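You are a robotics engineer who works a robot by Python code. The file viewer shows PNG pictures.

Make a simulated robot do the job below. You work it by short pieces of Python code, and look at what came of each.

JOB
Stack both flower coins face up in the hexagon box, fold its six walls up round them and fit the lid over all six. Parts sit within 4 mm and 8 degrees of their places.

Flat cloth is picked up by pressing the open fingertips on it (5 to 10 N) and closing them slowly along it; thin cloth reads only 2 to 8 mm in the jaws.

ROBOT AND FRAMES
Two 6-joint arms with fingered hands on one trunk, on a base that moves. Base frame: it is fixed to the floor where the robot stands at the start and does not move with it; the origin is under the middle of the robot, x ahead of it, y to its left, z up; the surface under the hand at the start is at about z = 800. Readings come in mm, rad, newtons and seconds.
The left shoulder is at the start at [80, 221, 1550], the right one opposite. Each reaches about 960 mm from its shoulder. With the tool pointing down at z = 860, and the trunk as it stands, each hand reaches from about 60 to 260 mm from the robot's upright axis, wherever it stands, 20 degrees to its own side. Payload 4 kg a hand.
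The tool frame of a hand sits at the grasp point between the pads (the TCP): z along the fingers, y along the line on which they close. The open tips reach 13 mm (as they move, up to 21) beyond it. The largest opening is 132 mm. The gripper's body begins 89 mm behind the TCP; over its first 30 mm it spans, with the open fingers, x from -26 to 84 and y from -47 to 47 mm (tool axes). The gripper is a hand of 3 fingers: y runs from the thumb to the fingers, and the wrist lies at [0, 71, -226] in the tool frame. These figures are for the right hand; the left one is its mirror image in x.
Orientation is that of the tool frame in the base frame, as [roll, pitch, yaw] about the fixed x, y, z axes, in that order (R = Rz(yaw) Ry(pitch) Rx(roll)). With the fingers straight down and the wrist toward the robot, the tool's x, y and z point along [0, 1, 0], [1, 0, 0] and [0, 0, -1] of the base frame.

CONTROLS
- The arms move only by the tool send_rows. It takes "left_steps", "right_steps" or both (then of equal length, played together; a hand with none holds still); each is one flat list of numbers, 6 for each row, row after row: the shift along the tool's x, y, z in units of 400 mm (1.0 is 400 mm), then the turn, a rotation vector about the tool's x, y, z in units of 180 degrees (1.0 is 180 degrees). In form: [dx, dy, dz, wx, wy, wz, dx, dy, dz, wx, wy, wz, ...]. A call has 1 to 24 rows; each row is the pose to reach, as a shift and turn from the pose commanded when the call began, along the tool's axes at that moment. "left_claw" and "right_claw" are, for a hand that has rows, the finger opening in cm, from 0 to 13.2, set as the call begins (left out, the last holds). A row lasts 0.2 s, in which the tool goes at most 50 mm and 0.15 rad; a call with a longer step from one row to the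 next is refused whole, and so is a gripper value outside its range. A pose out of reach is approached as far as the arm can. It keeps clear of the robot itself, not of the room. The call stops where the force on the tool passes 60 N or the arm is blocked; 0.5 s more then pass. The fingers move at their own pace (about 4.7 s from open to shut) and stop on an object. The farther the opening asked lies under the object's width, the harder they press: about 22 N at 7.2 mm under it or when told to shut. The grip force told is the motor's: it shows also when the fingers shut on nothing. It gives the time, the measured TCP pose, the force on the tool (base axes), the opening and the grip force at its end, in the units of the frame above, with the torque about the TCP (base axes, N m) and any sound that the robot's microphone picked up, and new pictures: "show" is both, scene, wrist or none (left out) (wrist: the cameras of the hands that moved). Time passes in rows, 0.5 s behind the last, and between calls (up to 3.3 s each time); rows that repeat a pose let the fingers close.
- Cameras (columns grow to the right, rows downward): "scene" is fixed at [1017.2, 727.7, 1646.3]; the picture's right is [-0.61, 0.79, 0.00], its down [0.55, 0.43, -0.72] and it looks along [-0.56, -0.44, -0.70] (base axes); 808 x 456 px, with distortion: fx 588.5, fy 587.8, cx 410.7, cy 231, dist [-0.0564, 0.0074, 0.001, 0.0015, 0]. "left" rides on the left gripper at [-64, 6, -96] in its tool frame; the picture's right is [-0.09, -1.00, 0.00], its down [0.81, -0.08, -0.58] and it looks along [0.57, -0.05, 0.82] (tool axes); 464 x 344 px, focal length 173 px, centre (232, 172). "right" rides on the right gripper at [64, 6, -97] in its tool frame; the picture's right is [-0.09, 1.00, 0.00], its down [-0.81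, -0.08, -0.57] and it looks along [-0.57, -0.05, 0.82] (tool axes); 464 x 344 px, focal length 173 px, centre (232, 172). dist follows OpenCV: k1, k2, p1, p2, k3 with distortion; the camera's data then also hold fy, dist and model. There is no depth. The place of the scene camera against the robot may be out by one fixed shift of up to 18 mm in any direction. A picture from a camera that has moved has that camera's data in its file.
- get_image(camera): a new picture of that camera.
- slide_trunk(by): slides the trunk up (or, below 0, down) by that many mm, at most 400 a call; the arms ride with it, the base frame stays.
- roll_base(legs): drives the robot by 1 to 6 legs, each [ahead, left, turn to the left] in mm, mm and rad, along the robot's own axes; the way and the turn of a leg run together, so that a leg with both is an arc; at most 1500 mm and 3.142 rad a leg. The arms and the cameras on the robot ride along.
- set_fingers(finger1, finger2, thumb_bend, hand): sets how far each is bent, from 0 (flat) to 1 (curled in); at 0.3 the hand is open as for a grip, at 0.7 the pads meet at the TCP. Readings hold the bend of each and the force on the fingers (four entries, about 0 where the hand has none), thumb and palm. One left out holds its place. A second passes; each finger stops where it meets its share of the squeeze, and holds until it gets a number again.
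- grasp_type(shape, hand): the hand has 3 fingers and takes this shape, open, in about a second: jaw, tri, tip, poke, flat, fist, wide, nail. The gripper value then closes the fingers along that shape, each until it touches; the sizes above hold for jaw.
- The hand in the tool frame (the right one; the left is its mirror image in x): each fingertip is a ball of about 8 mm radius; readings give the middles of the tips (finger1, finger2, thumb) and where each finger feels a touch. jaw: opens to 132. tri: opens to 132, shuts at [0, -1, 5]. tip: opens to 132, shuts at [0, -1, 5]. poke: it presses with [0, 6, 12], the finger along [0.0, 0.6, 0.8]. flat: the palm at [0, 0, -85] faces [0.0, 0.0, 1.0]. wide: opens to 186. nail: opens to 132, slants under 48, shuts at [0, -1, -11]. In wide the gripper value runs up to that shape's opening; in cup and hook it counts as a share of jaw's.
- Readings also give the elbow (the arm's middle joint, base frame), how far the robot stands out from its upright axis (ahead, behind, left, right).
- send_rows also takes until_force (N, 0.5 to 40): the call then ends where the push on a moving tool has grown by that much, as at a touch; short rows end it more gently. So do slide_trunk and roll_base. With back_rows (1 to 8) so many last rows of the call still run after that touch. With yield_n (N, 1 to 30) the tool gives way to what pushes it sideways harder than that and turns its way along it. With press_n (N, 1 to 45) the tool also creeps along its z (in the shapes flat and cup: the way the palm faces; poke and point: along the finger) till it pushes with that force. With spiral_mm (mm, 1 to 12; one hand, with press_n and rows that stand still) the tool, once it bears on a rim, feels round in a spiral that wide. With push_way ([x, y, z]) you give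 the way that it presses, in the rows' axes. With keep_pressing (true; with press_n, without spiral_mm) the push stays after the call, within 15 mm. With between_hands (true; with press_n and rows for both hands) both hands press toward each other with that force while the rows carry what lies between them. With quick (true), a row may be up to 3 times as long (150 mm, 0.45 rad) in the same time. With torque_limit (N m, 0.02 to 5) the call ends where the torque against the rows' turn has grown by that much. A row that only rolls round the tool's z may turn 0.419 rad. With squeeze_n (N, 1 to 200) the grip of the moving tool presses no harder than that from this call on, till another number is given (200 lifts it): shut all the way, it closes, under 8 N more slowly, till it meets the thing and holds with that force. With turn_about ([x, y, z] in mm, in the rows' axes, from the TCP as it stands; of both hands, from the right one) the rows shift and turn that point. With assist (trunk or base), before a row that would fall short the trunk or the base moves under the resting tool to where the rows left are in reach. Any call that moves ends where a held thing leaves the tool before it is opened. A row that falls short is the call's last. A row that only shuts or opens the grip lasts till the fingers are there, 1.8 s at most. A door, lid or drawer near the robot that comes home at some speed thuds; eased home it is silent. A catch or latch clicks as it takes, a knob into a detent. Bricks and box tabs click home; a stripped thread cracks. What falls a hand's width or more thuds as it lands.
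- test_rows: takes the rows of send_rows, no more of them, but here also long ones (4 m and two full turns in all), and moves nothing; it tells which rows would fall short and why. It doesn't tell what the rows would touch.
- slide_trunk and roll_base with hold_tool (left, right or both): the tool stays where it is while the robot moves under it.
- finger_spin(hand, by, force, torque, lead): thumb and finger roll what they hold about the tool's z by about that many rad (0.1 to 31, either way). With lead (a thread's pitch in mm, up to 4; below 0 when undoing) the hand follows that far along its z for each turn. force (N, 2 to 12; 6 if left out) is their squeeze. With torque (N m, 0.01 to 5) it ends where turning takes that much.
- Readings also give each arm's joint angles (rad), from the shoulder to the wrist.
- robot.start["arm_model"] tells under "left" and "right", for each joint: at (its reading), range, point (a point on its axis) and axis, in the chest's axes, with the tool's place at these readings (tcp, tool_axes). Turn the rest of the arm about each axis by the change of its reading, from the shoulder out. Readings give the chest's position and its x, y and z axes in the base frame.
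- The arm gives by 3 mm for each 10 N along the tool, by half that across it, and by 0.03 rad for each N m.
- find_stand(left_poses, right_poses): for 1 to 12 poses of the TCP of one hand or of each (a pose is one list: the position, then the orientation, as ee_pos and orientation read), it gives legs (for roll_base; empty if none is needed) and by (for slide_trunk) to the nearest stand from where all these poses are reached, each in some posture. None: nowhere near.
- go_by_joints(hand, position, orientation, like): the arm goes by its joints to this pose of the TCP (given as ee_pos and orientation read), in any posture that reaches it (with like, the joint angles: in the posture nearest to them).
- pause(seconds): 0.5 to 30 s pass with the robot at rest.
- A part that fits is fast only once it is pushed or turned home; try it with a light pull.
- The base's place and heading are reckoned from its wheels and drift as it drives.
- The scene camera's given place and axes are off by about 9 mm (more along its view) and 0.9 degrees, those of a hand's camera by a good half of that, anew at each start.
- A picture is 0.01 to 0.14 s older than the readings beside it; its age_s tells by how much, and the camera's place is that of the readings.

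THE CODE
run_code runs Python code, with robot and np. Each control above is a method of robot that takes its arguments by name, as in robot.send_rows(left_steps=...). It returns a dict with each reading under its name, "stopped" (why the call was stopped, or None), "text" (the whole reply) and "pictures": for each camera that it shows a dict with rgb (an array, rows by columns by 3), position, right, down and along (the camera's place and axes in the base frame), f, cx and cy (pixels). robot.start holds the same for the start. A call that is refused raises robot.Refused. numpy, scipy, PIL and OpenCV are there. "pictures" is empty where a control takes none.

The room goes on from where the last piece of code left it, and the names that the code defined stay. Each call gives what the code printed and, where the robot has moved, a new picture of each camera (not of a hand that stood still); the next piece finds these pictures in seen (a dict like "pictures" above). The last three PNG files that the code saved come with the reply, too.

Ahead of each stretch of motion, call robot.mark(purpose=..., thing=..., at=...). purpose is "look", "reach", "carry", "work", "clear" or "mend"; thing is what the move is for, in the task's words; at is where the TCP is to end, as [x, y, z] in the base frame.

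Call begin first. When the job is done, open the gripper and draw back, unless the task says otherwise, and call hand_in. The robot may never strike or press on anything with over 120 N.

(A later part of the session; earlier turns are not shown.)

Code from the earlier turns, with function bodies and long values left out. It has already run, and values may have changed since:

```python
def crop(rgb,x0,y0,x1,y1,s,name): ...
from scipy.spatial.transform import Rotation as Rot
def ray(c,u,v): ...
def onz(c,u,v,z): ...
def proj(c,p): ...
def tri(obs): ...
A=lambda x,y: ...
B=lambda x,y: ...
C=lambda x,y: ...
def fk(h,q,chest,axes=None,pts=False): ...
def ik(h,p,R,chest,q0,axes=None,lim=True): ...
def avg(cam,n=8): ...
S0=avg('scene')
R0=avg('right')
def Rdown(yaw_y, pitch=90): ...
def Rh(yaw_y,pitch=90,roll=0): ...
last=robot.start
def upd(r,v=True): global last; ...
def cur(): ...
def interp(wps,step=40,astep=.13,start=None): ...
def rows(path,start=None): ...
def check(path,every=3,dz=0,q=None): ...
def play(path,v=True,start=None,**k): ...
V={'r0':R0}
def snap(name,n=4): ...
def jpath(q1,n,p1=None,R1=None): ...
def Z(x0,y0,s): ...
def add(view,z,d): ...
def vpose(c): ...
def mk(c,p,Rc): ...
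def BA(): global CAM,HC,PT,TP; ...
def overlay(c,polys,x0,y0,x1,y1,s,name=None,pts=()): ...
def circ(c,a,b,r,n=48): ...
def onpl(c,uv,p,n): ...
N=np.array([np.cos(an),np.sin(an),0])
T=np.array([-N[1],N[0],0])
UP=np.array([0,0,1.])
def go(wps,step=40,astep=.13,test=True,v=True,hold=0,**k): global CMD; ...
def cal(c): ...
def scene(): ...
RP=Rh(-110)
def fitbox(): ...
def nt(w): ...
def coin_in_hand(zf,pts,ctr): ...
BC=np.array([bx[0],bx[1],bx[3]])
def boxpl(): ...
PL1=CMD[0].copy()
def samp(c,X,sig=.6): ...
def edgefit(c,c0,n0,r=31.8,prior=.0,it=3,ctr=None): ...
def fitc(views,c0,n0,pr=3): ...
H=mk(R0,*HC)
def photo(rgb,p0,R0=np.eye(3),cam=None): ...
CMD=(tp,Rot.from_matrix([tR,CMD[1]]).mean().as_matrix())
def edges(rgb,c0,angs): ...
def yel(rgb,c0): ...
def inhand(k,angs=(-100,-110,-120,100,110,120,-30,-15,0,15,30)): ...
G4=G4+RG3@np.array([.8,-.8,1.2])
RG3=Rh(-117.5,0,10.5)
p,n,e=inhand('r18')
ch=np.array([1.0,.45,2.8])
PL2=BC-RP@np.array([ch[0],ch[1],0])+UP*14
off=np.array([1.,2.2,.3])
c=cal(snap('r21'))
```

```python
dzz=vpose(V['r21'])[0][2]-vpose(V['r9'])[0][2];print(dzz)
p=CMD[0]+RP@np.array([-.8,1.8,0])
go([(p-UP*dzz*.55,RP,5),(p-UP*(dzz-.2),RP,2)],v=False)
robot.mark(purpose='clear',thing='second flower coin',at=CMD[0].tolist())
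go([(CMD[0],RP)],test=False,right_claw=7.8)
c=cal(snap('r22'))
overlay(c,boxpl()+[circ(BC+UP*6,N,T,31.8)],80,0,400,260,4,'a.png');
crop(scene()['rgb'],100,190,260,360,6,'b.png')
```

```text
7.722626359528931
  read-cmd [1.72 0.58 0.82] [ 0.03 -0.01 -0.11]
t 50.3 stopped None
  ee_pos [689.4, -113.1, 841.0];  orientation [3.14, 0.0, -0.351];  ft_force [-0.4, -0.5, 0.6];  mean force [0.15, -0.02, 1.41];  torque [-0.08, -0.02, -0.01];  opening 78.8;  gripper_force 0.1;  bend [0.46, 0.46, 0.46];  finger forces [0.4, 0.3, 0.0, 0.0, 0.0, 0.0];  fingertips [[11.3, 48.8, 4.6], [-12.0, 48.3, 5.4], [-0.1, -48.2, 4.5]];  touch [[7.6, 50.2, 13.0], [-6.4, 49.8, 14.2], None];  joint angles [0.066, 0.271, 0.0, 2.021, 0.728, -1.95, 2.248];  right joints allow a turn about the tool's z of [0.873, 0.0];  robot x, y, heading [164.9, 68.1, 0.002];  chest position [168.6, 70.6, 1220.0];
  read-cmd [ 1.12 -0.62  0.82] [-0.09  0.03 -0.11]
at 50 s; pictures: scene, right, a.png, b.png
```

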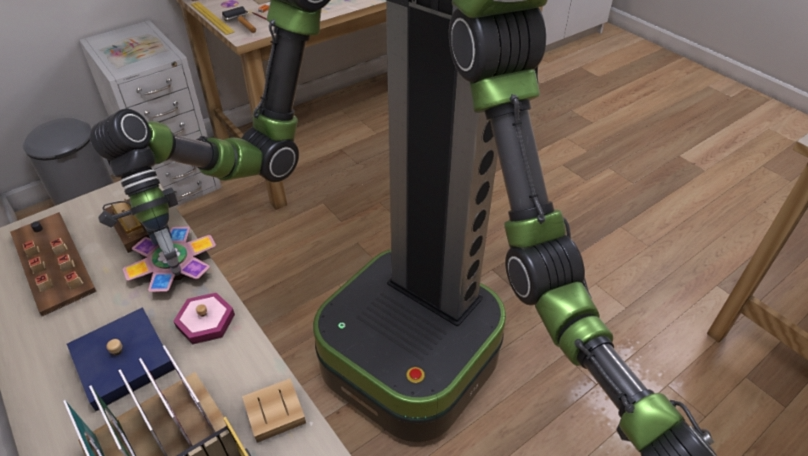

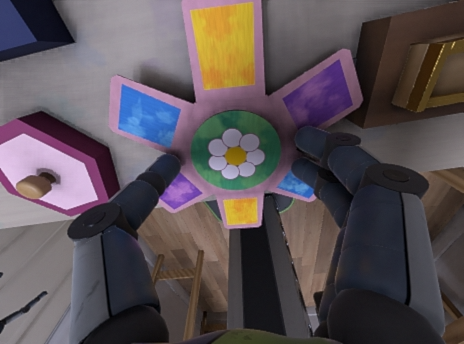

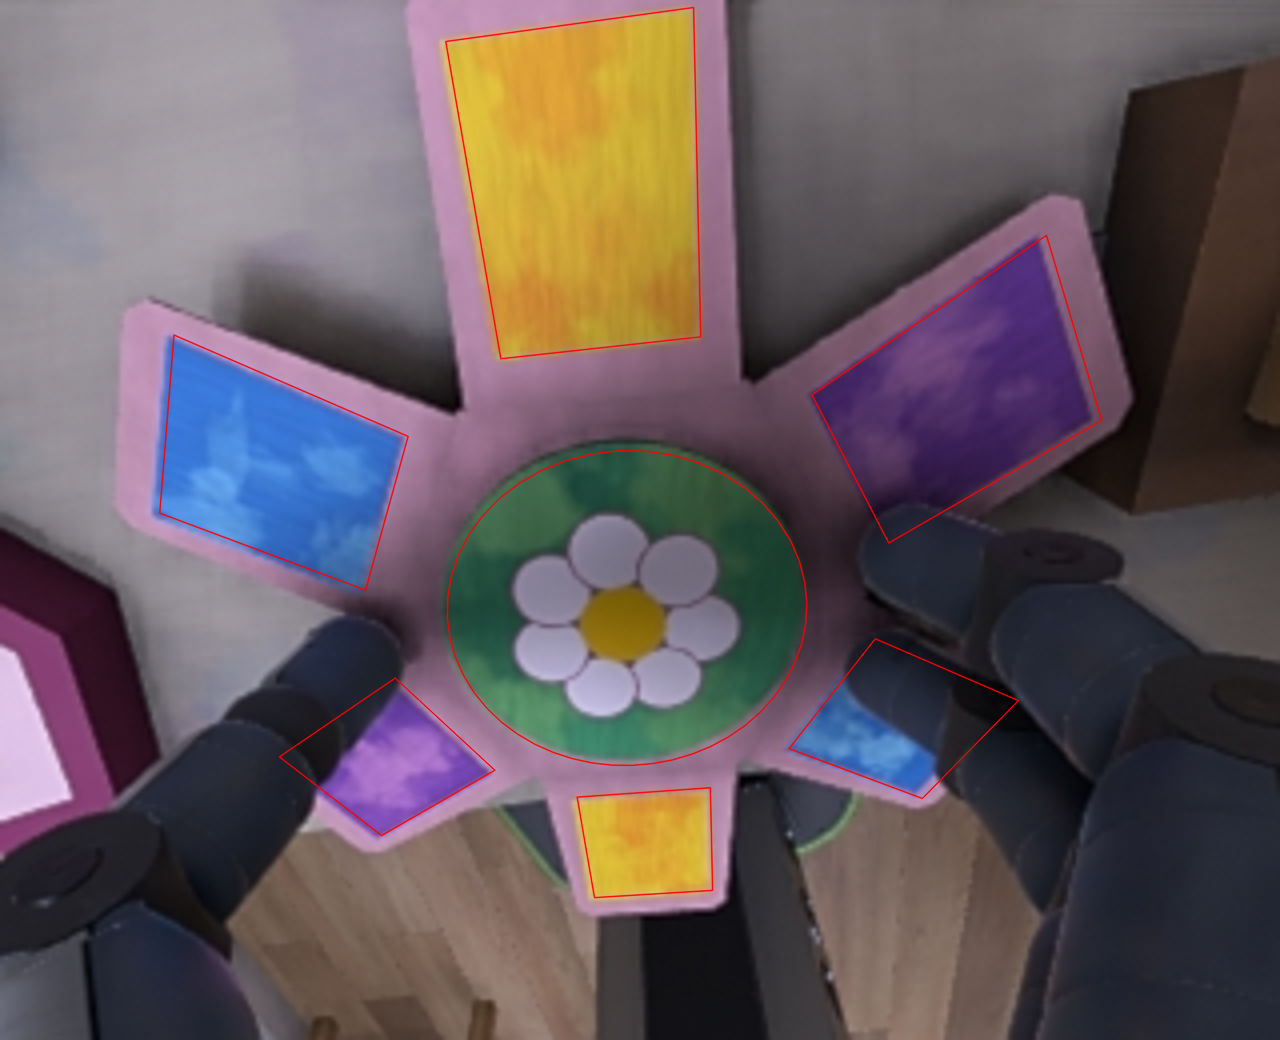

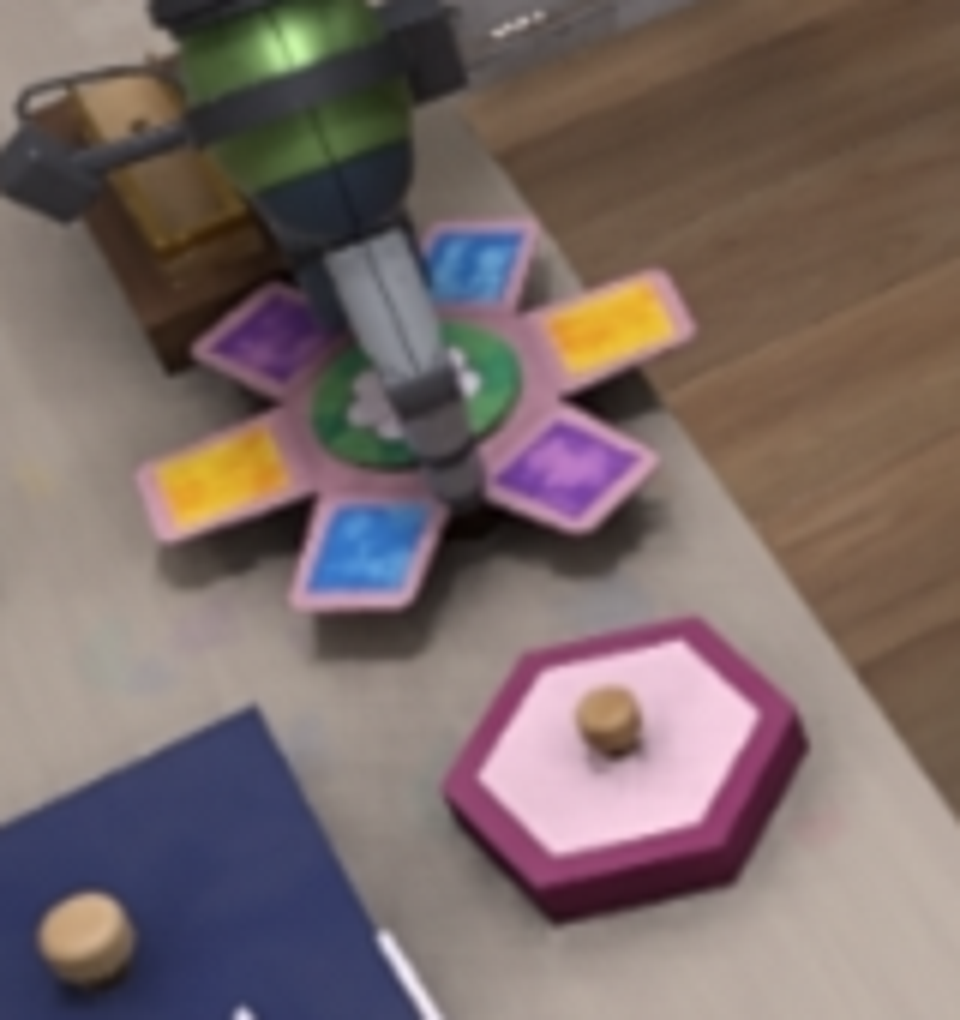

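```python
def toolpt(cam,uv,pose,x):
    p,R=pose;return R.T@(onpl(cam,uv,p+R[:,0]*x,R[:,0])-p)
for nm,pose,zf,pts in [('86',TP['r4'],Z(230,310,7),[((865,110),12),((646,97),23),((515,178),21),((462,272),12),((1012,322),0),((956,519),11),((816,610),0),((722,655),0)]),
 ('77',TP['r5'],Z(220,340,8),[((835,55),12),((580,35),23),((430,122),21),((368,234),12),((990,305),0),((908,525),11),((742,612),0),((622,648),0)]),
 ('57',TP['r5'],Z(220,340,8),[((835,55),12),((580,45),23),((437,152),21),((390,270),12),((990,305),0),((890,518),11),((712,578),0),((590,598),0)]),
 ('46',vpose(V['r15']),Z(225,350,10),[((337,76),23),((187,265),21),((170,425),12),((747,640),11),((550,718),0),((412,760),0)])]:
    print(nm,[toolpt(CAM['S'],zf(*p),pose,x)[1:].round(1).tolist() for p,x in pts])
I=(np.zeros(3),np.eye(3));z3=Z(0,0,3)
print('H132',[toolpt(H,z3(*p),I,x)[1:].round(1).tolist() for p,x in [((1187,528),23),((1112,413),21),((305,650),11)]])
print('H86',[toolpt(H,z3(*p),I,x)[1:].round(1).tolist() for p,x in [((1198,530),23),((1043,413),21),((280,655),11)]])
def Rw(yaw,tilt=0,pitch=90):
    # tilt>0: fingers' side lower
    return Rh(yaw,pitch)@Rot.from_euler('x',tilt,degrees=True).as_matrix()
print(Rw(-50,10)[:,1])
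for dz in(180,230,280):
    print('dz',dz);ch_=np.array(last['chest position'])+[0,0,dz];q=last['right_joint angles']
    for w,yaw,tilt,tip in [(4,-110,5,[12,25,5]),(5,-50,3,[-12,25,5]),(0,-60,3,[-12,25,5]),(1,-110,-25,[0,-30,4]),(2,-80,-25,[0,-30,4]),(3,-50,-25,[0,-30,4])]:
        n,t=nt(w);R=Rw(yaw,tilt)
        for b in (BC+n*90-UP*14,BC+n*45+UP*38):
            q,e=ik('right',b-R@np.array(tip),R,ch_,q,last['chest axes'],lim=False);print(w,q,round(e,1),end='   ')
        print()
```

```text
86 [[31.0, -90.0], [57.6, -49.1], [58.6, -15.2], [50.2, 4.7], [-26.7, -89.7], [-61.0, -50.6], [-56.3, -17.1], [-52.8, 4.5]]
77 [[29.2, -89.2], [55.3, -47.6], [55.8, -15.0], [46.0, 4.7], [-27.8, -88.8], [-60.5, -49.8], [-53.7, -17.7], [-47.2, 4.1]]
57 [[29.2, -89.2], [53.4, -46.6], [49.5, -13.0], [37.2, 4.8], [-27.8, -88.8], [-57.4, -47.7], [-44.9, -16.4], [-35.6, 4.1]]
46 [[51.7, -45.9], [44.1, -12.3], [29.9, 4.3], [-54.3, -45.8], [-39.7, -15.1], [-30.8, 4.3]]
H132 [[55.3, -52.7], [68.2, -20.1], [-56.6, -50.7]]
H86 [[56.1, -53.1], [58.4, -17.9], [-59.9, -51.3]]
[ 0.63 -0.75 -0.17]
dz 180
4 [ 0.22 -0.08  0.    1.8   0.78 -1.59  1.77] 0.0   4 [ 0.12  0.01  0.    1.86  0.76 -1.63  1.94] 0.0   
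5 [ 0.17  0.37  0.    1.24  0.56 -2.15  0.88] 0.0   5 [ 0.08  0.34  0.    1.44  0.67 -2.24  1.09] 0.0   
0 [ 0.06  0.56  0.    0.93  0.64 -1.9   1.07] 0.0   0 [ 0.04  0.41  0.    1.33  0.72 -2.08  1.26] 0.0   
1 [-0.2   0.41  0.    1.25  0.22 -1.52  2.12] 0.0   1 [-0.15  0.31  0.    1.55  0.23 -1.73  2.12] 0.0   
2 [-0.3   0.19  0.    1.57  0.26 -1.71  1.74] 0.0   2 [-0.2   0.2   0.    1.7   0.28 -1.88  1.68] 0.0   
3 [-0.21 -0.04  0.    1.83  0.24 -1.91  1.15] 0.0   3 [-0.15  0.09  0.    1.84  0.25 -2.06  1.12] 0.0   
dz 230
4 [ 0.22 -0.08  0.    1.65  0.78 -1.48  1.67] 0.0   4 [ 0.12 -0.    0.    1.73  0.76 -1.52  1.84] 0.0   
5 [ 0.17  0.4   0.    1.05  0.51 -2.01  0.79] 0.0   5 [ 0.08  0.33  0.    1.3   0.61 -2.13  0.98] 0.0   
0 [ 0.06  0.63  0.    0.66  0.61 -1.74  0.95] 0.0   0 [ 0.04  0.41  0.    1.18  0.67 -1.96  1.15] 0.0   
1 [-0.2   0.42  0.    1.08  0.23 -1.37  2.08] 0.0   1 [-0.15  0.29  0.    1.43  0.23 -1.59  2.09] 0.0   
2 [-0.3   0.19  0.    1.42  0.26 -1.57  1.7 ] 0.0   2 [-0.2   0.18  0.    1.58  0.27 -1.75  1.64] 0.0   
3 [-0.21 -0.04  0.    1.69  0.23 -1.77  1.11] 0.0   3 [-0.15  0.06  0.    1.72  0.24 -1.92  1.08] 0.0   
dz 280
4 [ 0.22 -0.05  0.    1.48  0.8  -1.38  1.56] 0.0   4 [ 0.12  0.    0.    1.58  0.77 -1.42  1.74] 0.0   
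5 [ 0.17  0.46  0.    0.8   0.48 -1.84  0.69] 0.0   5 [ 0.08  0.35  0.    1.13  0.56 -2.    0.89] 0.0   
0 [ 0.06  0.79  0.    0.21  0.61 -1.46  0.77] 8.4   0 [ 0.04  1.18  0.   -0.57  0.68 -1.17  0.56] 0.0   
1 [-0.2   1.08  0.   -0.43  0.43 -0.56  1.76] 0.0   1 [-0.15  1.31  0.   -0.85  0.63 -0.4   1.49] 0.0   
2 [-0.3   1.19  0.   -0.82  0.68 -0.42  1.06] 0.0   2 [-0.2   1.34  0.   -1.02  0.71 -0.41  0.93] 0.0   
3 [-0.21  1.22  0.   -1.11  0.78 -0.33  0.31] 0.0   3 [-0.15  1.36  0.   -1.16  0.6  -0.4   0.44] 0.0
at 50 s; pictures: none, as the robot has not moved
```

```python
OPN=[46,57,77,86,132]
FD=np.array([[51.7,-45.9,44.1,-12.3,30.7,5],[53.4,-46.6,49.5,-13,36.4,5],[55.3,-47.6,55.8,-15,46.4,5],[56.8,-49.5,58.5,-15.7,51,5],[55.5,-50,68.2,-17,74,5]])
TD=np.array([[-54.3,-45.8,-31.5,4.2],[-57.4,-47.7,-36.8,4.2],[-60.5,-49.8,-47.6,4.2],[-61,-50.6,-51.8,4.2],[-57.3,-49.5,-75.2,4.2]])
def digits(op):
    f=[np.interp(op,OPN,FD[:,i]) for i in range(6)];t=[np.interp(op,OPN,TD[:,i]) for i in range(4)]
    pts=[];seg=lambda a,b,n:list(np.linspace(a,b,n))
    for x in(12,-12): pts+=seg([x,f[4],f[5]],[x,f[2],f[3]],11)+seg([x,f[2],f[3]],[x,f[0],f[1]],8)
    pts+=seg([0,t[2],t[3]],[0,t[0],t[1]],28)
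    return np.array(pts),np.array([0,f[4],f[5]]),np.array([0,t[2],t[3]])
NH,ZH,LW=39.5,825.5,46.8
def W(w,n_,t_,z): n,t=nt(w);return np.array([BC[0],BC[1],0])+n*n_+t*t_+UP*z
def wdist(w,th,X):
    n,t=nt(w);th=np.radians(th);d=X-W(w,NH,0,ZH);s=d@(n*np.cos(th)+UP*np.sin(th));h=d@(-n*np.sin(th)+UP*np.cos(th));tt=np.abs(d@t)
    sc=np.clip(s,0,LW);hw=np.interp(sc,[0,LW-3,LW],[21.7,18.7,15.7])
    return np.sqrt((s-sc)**2+np.maximum(tt-hw,0)**2+np.maximum(np.abs(h)-1,0)**2).min()-8
def blockd(X):
    k1,k2=PT['k1'],PT['k2'];u=(k1-k2)*[1,1,0];L=np.linalg.norm(u);u/=L;v=np.array([u[1],-u[0],0]);d=X-k2;a=d@u;b=d@v
    return min(np.sqrt((a-np.clip(a,0,L))**2+np.minimum(b,0)**2+np.maximum(d[:,2],0)**2).min(),np.sqrt((a-np.clip(a,12,L-12))**2+np.minimum(b-15,0)**2+np.maximum(X[:,2]-845,0)**2).min())-8
def sim(path,op,th,start,w):
    D=digits(op)[0];th=list(th);p0,R0_=start;out=[];clr=[99]*6;bl=99;zl=999
    for p1,R1 in path:
        rv=Rot.from_matrix(R0_.T@R1).as_rotvec();dm=99
        for s in np.linspace(.1,1,10):
            X=p0+(p1-p0)*s+D@(R0_@Rot.from_rotvec(rv*s).as_matrix()).T
            for k in range(6):
                if k!=w: clr[k]=min(clr[k],wdist(k,th[k],X))
            while wdist(w,th[w],X)<0 and th[w]<130: th[w]+=.5
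            dm=min(dm,wdist(w,th[w],X));bl=min(bl,blockd(X));zl=min(zl,X[:,2].min())
        out.append((th[w],round(float(dm),1)));p0,R0_=p1,R1
    print('wall',w,len(path),'rows',out,'\n   clear',np.round(clr,1),'block',round(bl,1),'zmin',round(zl,1));return th
def arc(w,th,s,t_): a=np.radians(th);return W(w,NH+s*np.cos(a)+9*np.sin(a),t_,ZH+s*np.sin(a)-9*np.cos(a))
def ballpath(pts,R,tip): return [(b-R@tip,R) for b in pts]
RF=Rw(-138,20);tipF=digits(78)[1]
b4=[W(4,97,0,842),W(4,99,0,828),W(4,96,0,818),W(4,90,0,814.5),arc(4,0,45,0)]+[arc(4,a,s,0) for a,s in[(14,43.5),(30,42),(46,40.5),(62,39),(76,38),(86,38)]]
st=(CMD[0]+UP*22,RP)
p4=interp([(W(4,78,0,853)-RF@tipF,RF)],25,.13,st)+ballpath(b4,RF,tipF)
th=sim(p4,78,[0]*6,st,4)
q=check(p4,4,dz=200)
```

```text
wall 4 16 rows [(0, 21.6), (0, 20.6), (0, 19.7), (0, 19.0), (0, 18.5), (0, 10.6), (0, 4.3), (0, 2.7), (0, 1.3), (7.0, 0.0), (19.0, 0.0), (32.5, 0.0), (46.5, 0.0), (63.0, 0.1), (77.0, 0.0), (87.0, 0.2)] 
   clear [38.6 24.3 24.1 32.2 99.  22.1] block 34.5 zmin 814.5
0 [ 683. -117.  864.] [ 0.1   0.06  0.    1.73  0.71 -1.49  1.96] 0.0
4 [ 661. -136.  874.] [ 0.25 -0.16  0.    1.89  0.9  -1.17  2.04] 0.0
8 [ 652. -143.  835.] [ 0.28 -0.18  0.    1.8   0.95 -1.12  1.92] 0.0
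12 [ 664. -133.  869.] [ 0.24 -0.16  0.    1.87  0.9  -1.15  2.03] 0.0
15 [ 682. -118.  884.] [ 0.18 -0.12  0.    1.88  0.86 -1.14  2.11] 0.0
at 50 s; pictures: none, as the robot has not moved
```

```python
CMD=(np.mean([vpose(V['r22'])[0],CMD[0]],0),RP)
robot.mark(purpose='reach',thing='first wall of the hexagon box',at=(b4[0]-RF@tipF).tolist())
go([(CMD[0]+UP*14,RP,14),(W(4,97,0,845)-RF@tipF,RF,25)],v=False)
upd(robot.slide_trunk(by=200,hold_tool='right'))
c=cal(snap('w0'));print(vpose(V['w0'])[0]-CMD[0])
def wallpl(w,th):
    a=np.radians(th);return [W(w,NH+s*np.cos(a),t,ZH+s*np.sin(a)) for s,t in[(0,21.7),(LW-3,18.7),(LW,15.7),(LW,-15.7),(LW-3,-18.7),(0,-21.7)]]
overlay(c,boxpl()+[circ(BC+UP*6,N,T,31.8)],60,0,380,260,4,'a.png');
overlay(scene(),boxpl()+[circ(BC+UP*6,N,T,31.8)],100,190,260,360,6,'b.png');
```

```text
read-cmd [-2.03 -0.72 -1.44] [-0.14  0.07  0.22]
t 56.2 stopped None
  ee_pos [643.3, -146.3, 862.3];  orientation [-2.795, 0.0, -0.833];  ft_force [-0.2, -1.4, 0.2];  torque [0.01, -0.04, -0.04];  opening 77.8;  gripper_force 0.1;  bend [0.46, 0.47, 0.46];  finger forces [0.0, 0.0, 0.1, 0.0, 0.0, 0.0];  fingertips [[12.0, 46.4, 5.2], [-11.9, 46.9, 4.4], [-0.1, -48.2, 4.5]];  joint angles [0.307, -0.204, 0.0, 1.906, 0.935, -1.197, 1.967];  robot x, y, heading [164.9, 68.1, 0.002];  chest position [168.2, 71.6, 1419.6];
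[-4.15  0.45 -3.43]
at 56 s; pictures: scene, right, left, a.png, b.png
```

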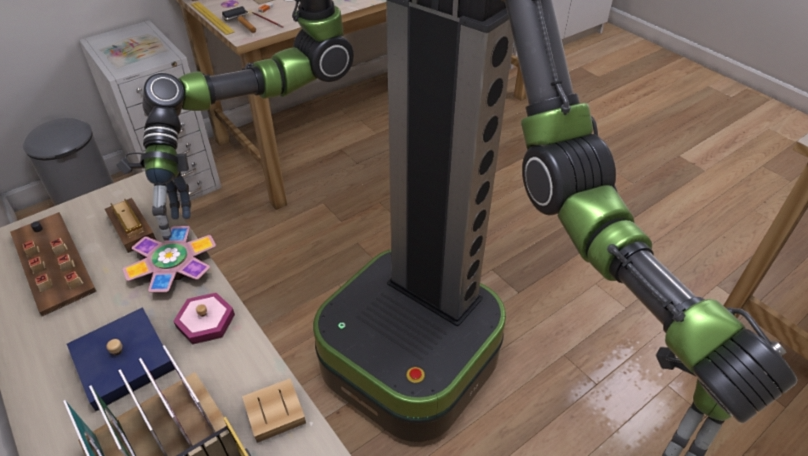

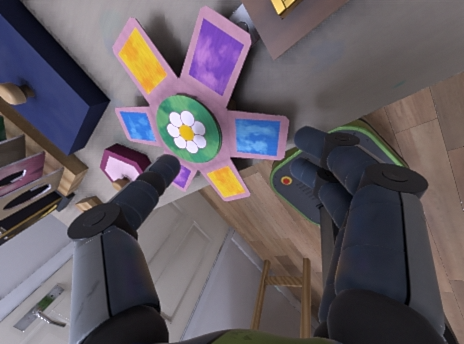

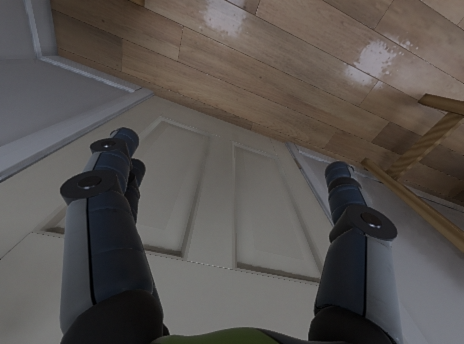

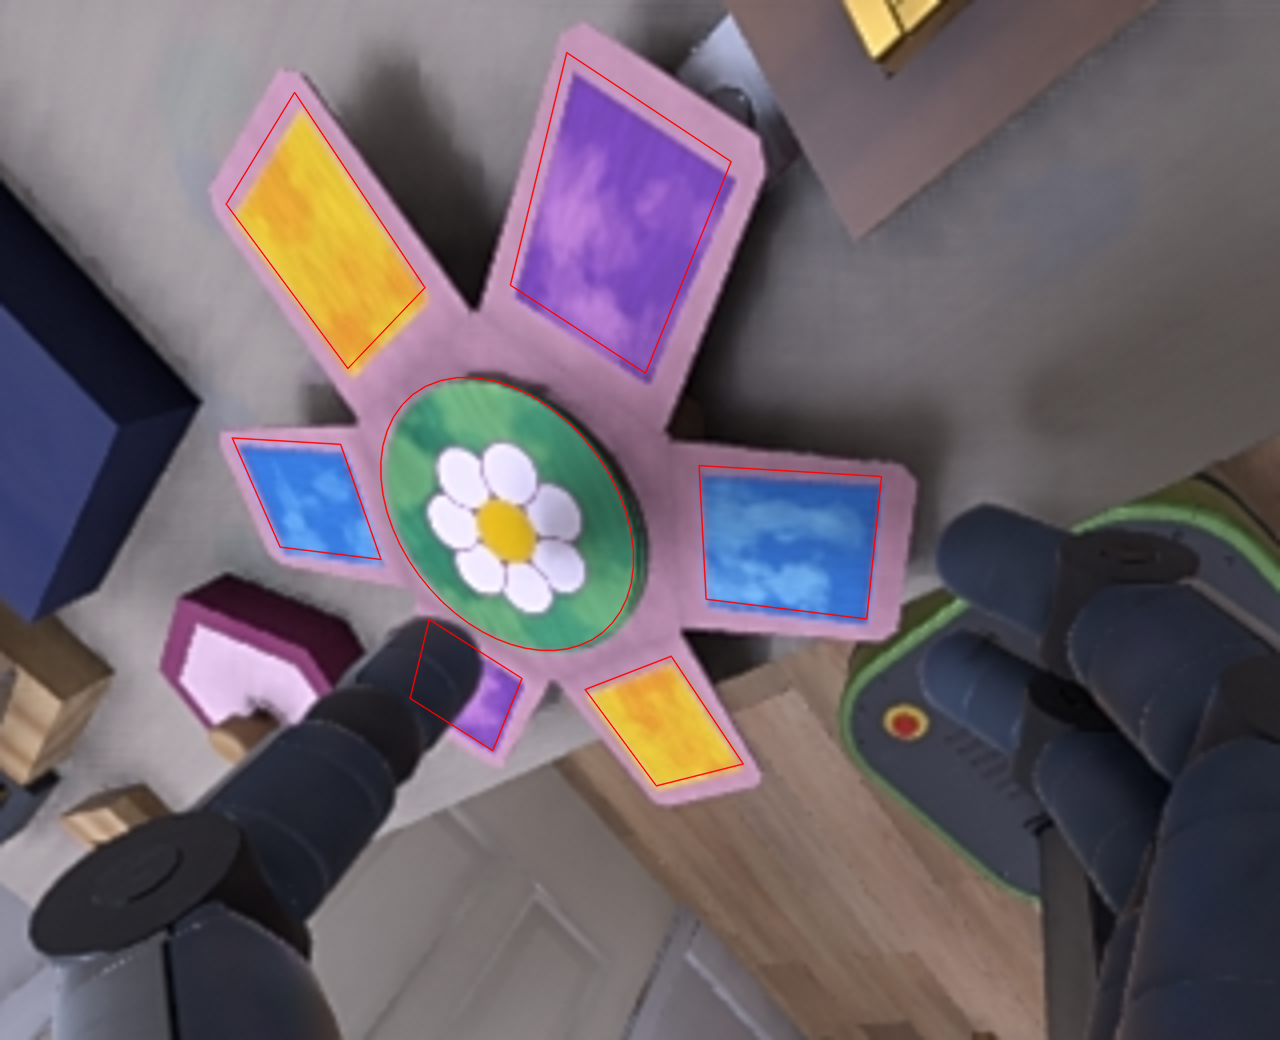

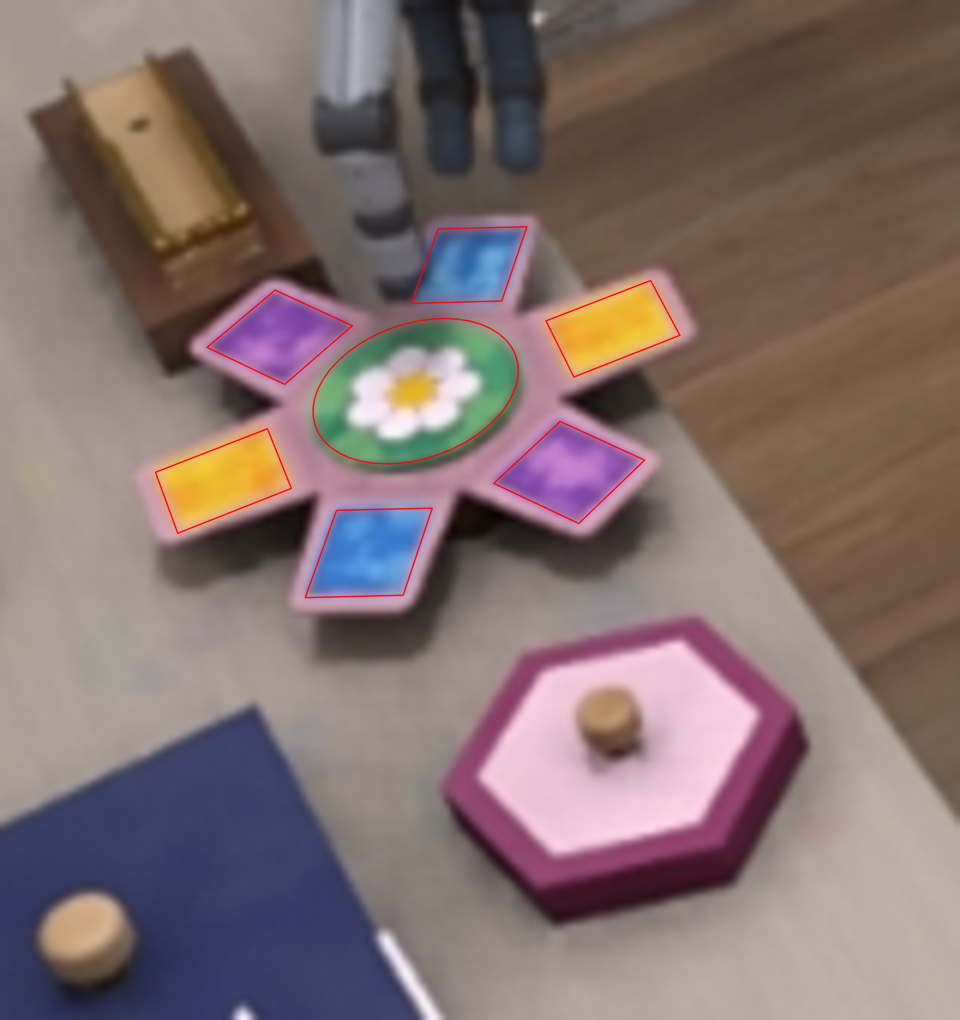

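```python
add('w0',Z(60,0,4),dict(Q2=(575,71),Q1=(735,179),Q3=(516,297),Q4=(651,384),Y1=(301,107),Y2=(234,215),Y3=(355,377),Y4=(428,299),B1=(237,443),B2=(342,451),B3=(382,564),B4=(281,551),N1=(657,790),N2=(743,768),k2=(855,238),bnrt=(119,426)))
add('r21',Z(80,0,4),dict(Y2=(468,45),Y1=(702,14),Y3=(514,345),Y4=(706,324),B1=(207,321),B2=(428,420),B3=(384,569),B4=(189,493),Q2=(1031,227),Q1=(1083,404),Q3=(812,379),Q4=(884,521),k1=(1221,72),k2=(1121,496)))
BA();bx=fitbox();BC=np.array([bx[0],bx[1],bx[3]]);BA0=bx[2];H=mk(R0,*HC);ZH=(bx[3]+bx[4])/2-1
print(TP['w0'][0]-CMD[0],np.degrees(Rot.from_matrix(TP['w0'][1]@CMD[1].T).as_rotvec()),PT['ws'],PT['rnlb'])
print('fk',fk('right',last['right_joint angles'],np.array(last['chest position']),last['chest axes'])[0],cur()[0])
tips=[TP['w0'][0]+TP['w0'][1]@t for t in V['w0']['tips']]
overlay(scene(),boxpl(),130,190,220,280,10,'b.png',tips);
```

```text
hand [-0.89 -1.18 -2.61] [ 0.28 -0.13  0.5 ] sd [0.51 0.44 0.56] [0.1  0.15 0.11] scene [ -0.57 -16.    -9.96] [ 0.13  0.28 -0.46] rms 0.6784556336494616
r0 [ 1.38 -1.46  0.09] [ 644.45 -216.41  985.93]
r1 [0.12 0.66 0.59] [ 808.69 -147.93  986.18]
r10 [0.08 0.86 0.2 ] [794.47 269.89 841.72]
r12 [-0.31 -0.6  -0.71] [782.75 266.26 875.3 ]
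r21 [-0.36  0.16 -0.63] [ 689.5  -111.2   847.79]
r3 [-0.05  0.31 -0.4 ] [661.47 297.66 964.6 ]
r4 [ 0.15 -0.28  0.56] [713.54 301.34 852.71]
r5 [ 0.28 -0.48 -0.2 ] [763.93 280.12 840.88]
r7 [ 0.06  0.26 -0.35] [ 687.09 -118.39  868.84]
w0 [ 0.62 -1.18  0.82] [ 642.8  -148.42  863.13]
r0 [('k2', np.float64(0.9))] r1 [('Y2', np.float64(1.0))] r10 [] r12 [] r21 [] r3 [('B2', np.float64(0.9))] r4 [] r5 [] r7 [('N1', np.float64(0.9)), ('N2', np.float64(0.8))] w0 [] S [('Y1', np.float64(1.4)), ('Y3', np.float64(1.6))] tips [array([-0.8 ,  0.29]), array([-0.26,  1.  ]), array([-0.72, -0.16])] [array([-0.65, -0.33]), array([0.3 , 1.13]), array([0.52, 0.5 ])]

box [ 689.21 -113.36  -20.36  826.5   826.5    45.35   80.54   14.95] 0.39954892868296765
[-3.53 -0.74 -2.62] [-0.13  0.01  0.31] [760.86 327.29 799.78] [756.03 319.87 801.37]
fk [ 641.02 -148.94  864.87] [ 643.3 -146.3  862.3]
at 56 s; pictures: b.png
```

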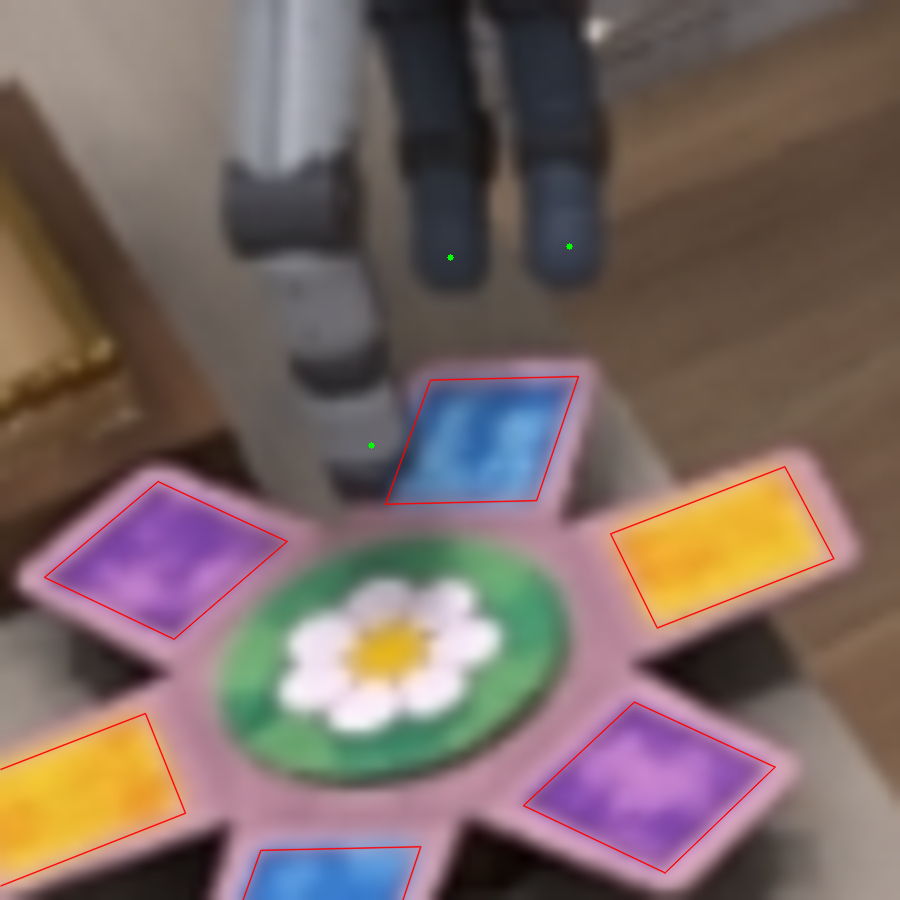

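```python
CMD=(TP['w0'][0].copy(),RF)
b4=[W(4,99.5,0,829),W(4,97,0,819),W(4,91,0,815),arc(4,0,45,0)]+[arc(4,a,s,0) for a,s in[(12,43.5),(25,42.5),(38,41.5),(51,40),(63,39),(73,38),(81,38)]]
robot.mark(purpose='work',thing='first wall of the hexagon box',at=(arc(4,92,38,0)-RF@tipF).tolist())
go(ballpath(b4,RF,tipF))
c=cal(snap('w1'));print(vpose(V['w1'])[0]-CMD[0])
def show(c,th,extra=[]):
    pl=[wallpl(w,a) for w,a in enumerate(th)]+[circ(BC+UP*6,N,T,31.8)]+extra
    overlay(c,pl,60,0,380,260,4,'a.png');overlay(scene(),pl,115,190,225,300,9,'b.png')
show(c,[0,0,0,0,82,0])
```

```text
t 58.9 stopped None
  ee_pos [681.1, -119.6, 883.0];  orientation [-2.795, -0.001, -0.834];  ft_force [0.0, 1.0, -0.1];  torque [-0.01, -0.01, 0.0];  opening 77.8;  gripper_force 0.1;  bend [0.46, 0.47, 0.46];  finger forces [0.1, 0.0, 0.0, 0.1, 0.0, 0.1];  fingertips [[12.0, 46.4, 5.2], [-11.9, 46.9, 4.4], [-0.1, -48.2, 4.5]];  joint angles [0.194, -0.126, 0.0, 1.89, 0.866, -1.148, 2.096];  right joints allow a turn about the tool's z of [0.698, -1.396];  robot x, y, heading [164.9, 68.1, 0.002];  chest position [168.4, 71.7, 1419.6];
  read-cmd [2.24 0.08 0.63] [-0.14  0.07  0.22]
[1.04 0.16 0.15]
at 59 s; pictures: scene, right, a.png, b.png
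```

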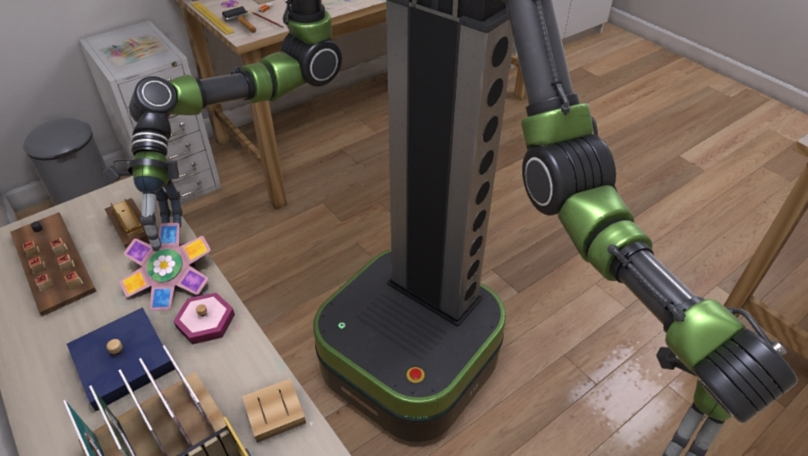

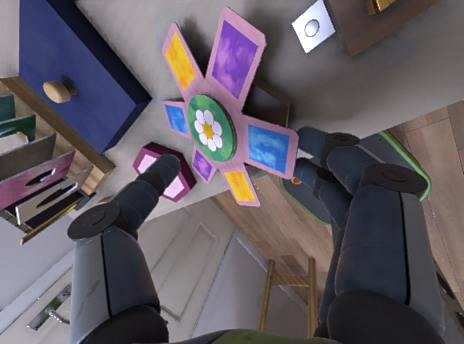

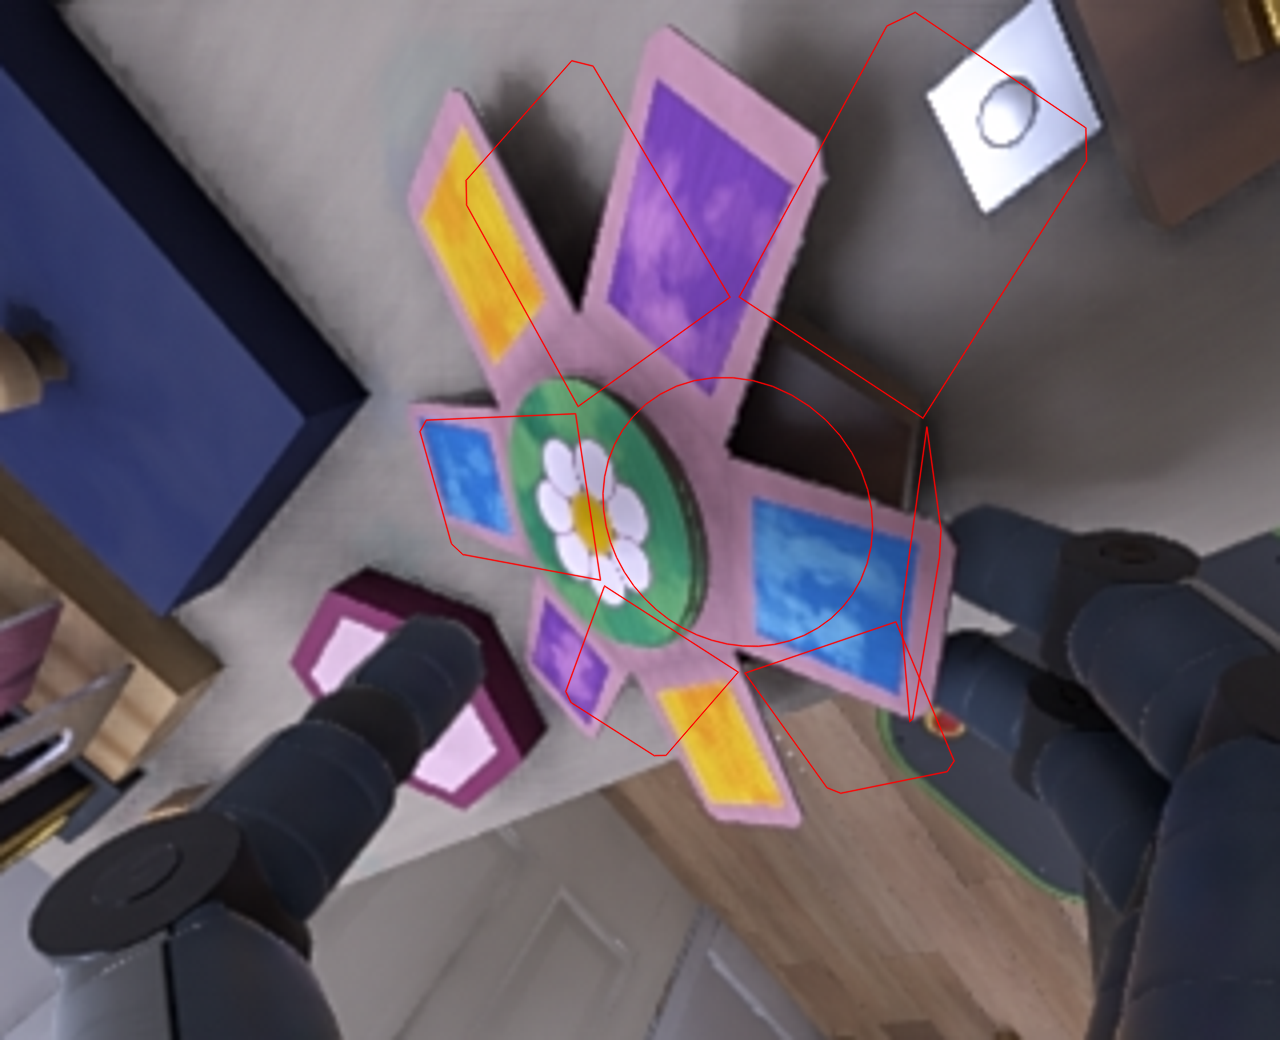

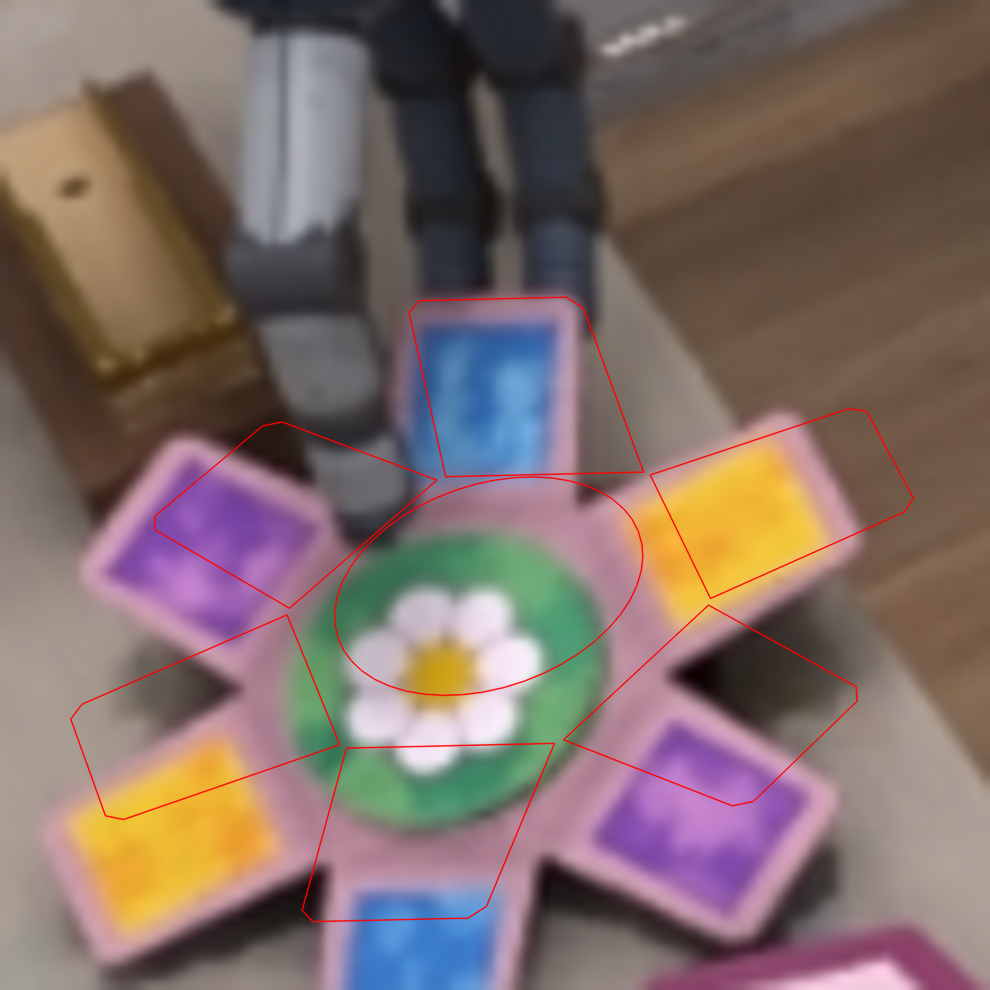

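```python
c=cal(snap('w2',8));sw2=scene()
g=(255*(c['rgb']/255.)**.55).astype(np.uint8)
crop(g,225,55,325,155,10,'a.png');crop(c['rgb'],140,0,330,220,5,'b.png');crop(sw2['rgb'],110,205,230,325,9,'c.png')
```

```text
at 59 s; pictures: a.png, b.png, c.png
```

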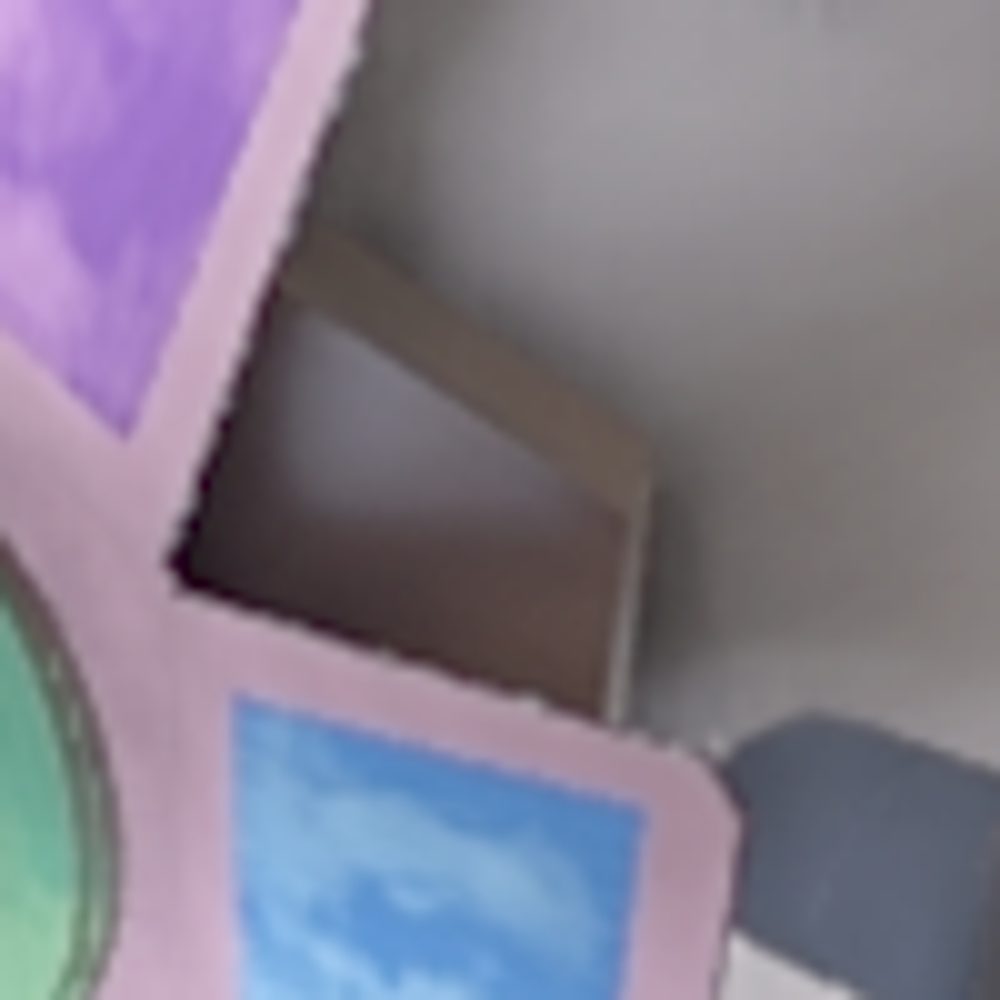

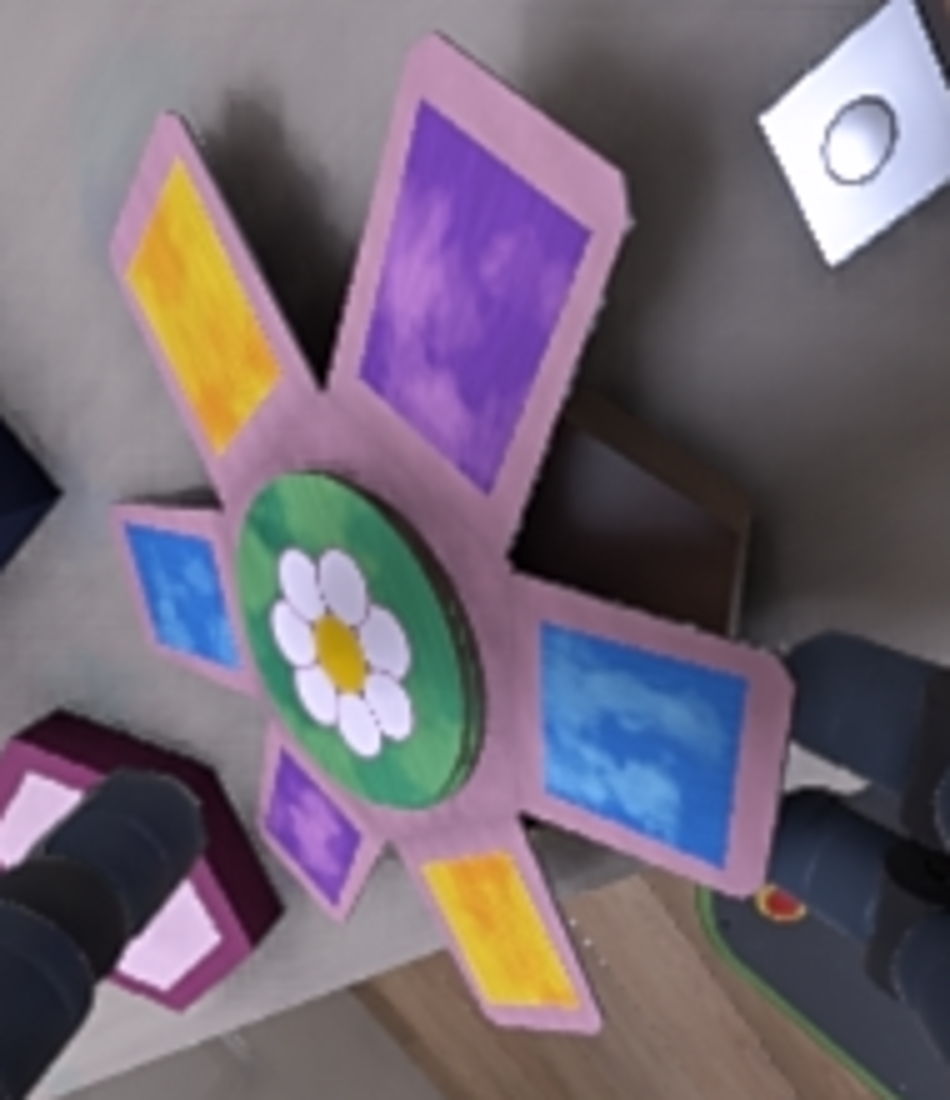

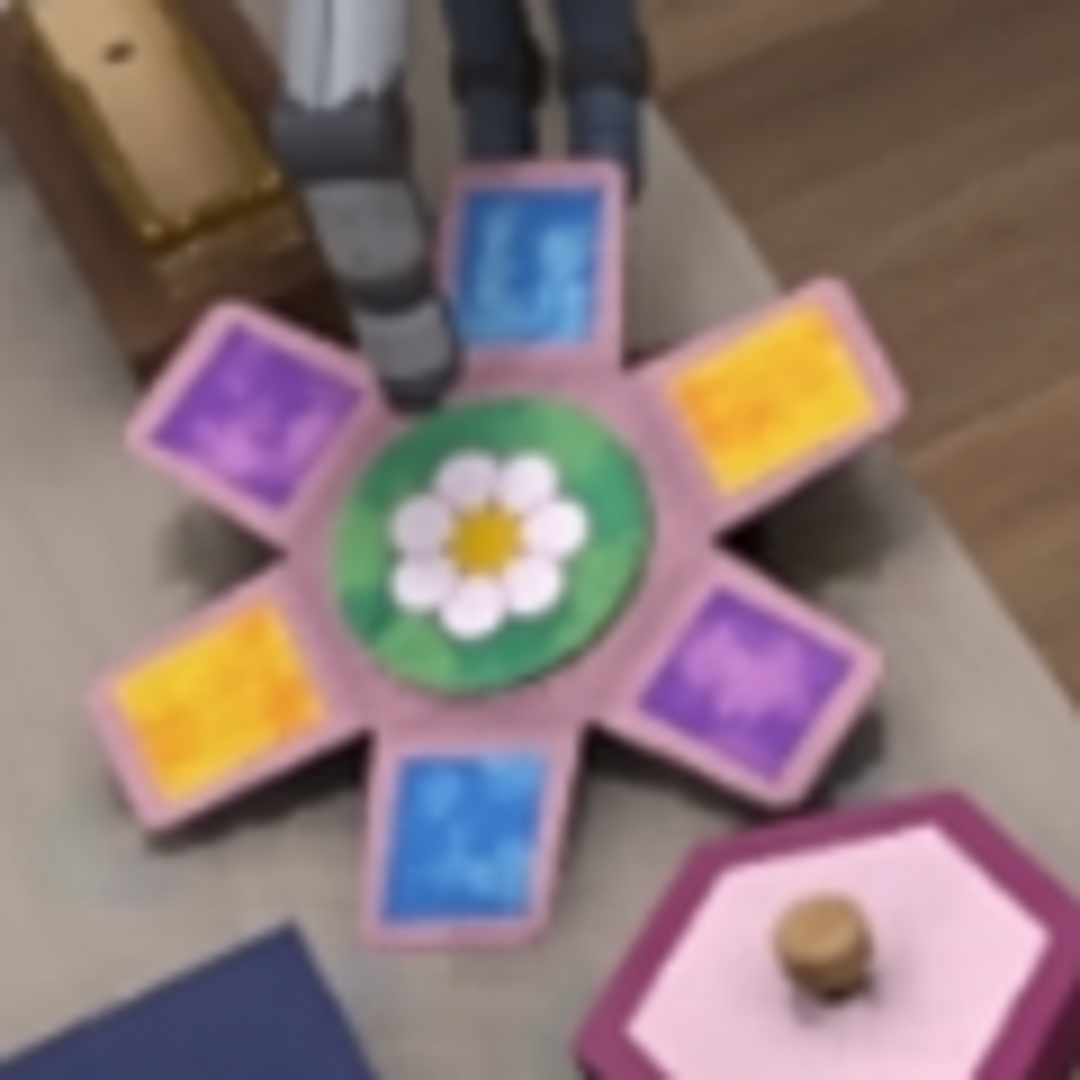

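```python
gm=lambda r:(255*(r/255.)**.5).astype(np.uint8)
crop(gm(S0['rgb']),115,215,225,305,10,'a.png');crop(gm(V['r3']['rgb']),395,55,464,160,9,'b.png');crop(gm(V['w0']['rgb']),130,40,300,200,6,'c.png')
```

```text
at 59 s; pictures: a.png, b.png, c.png
```

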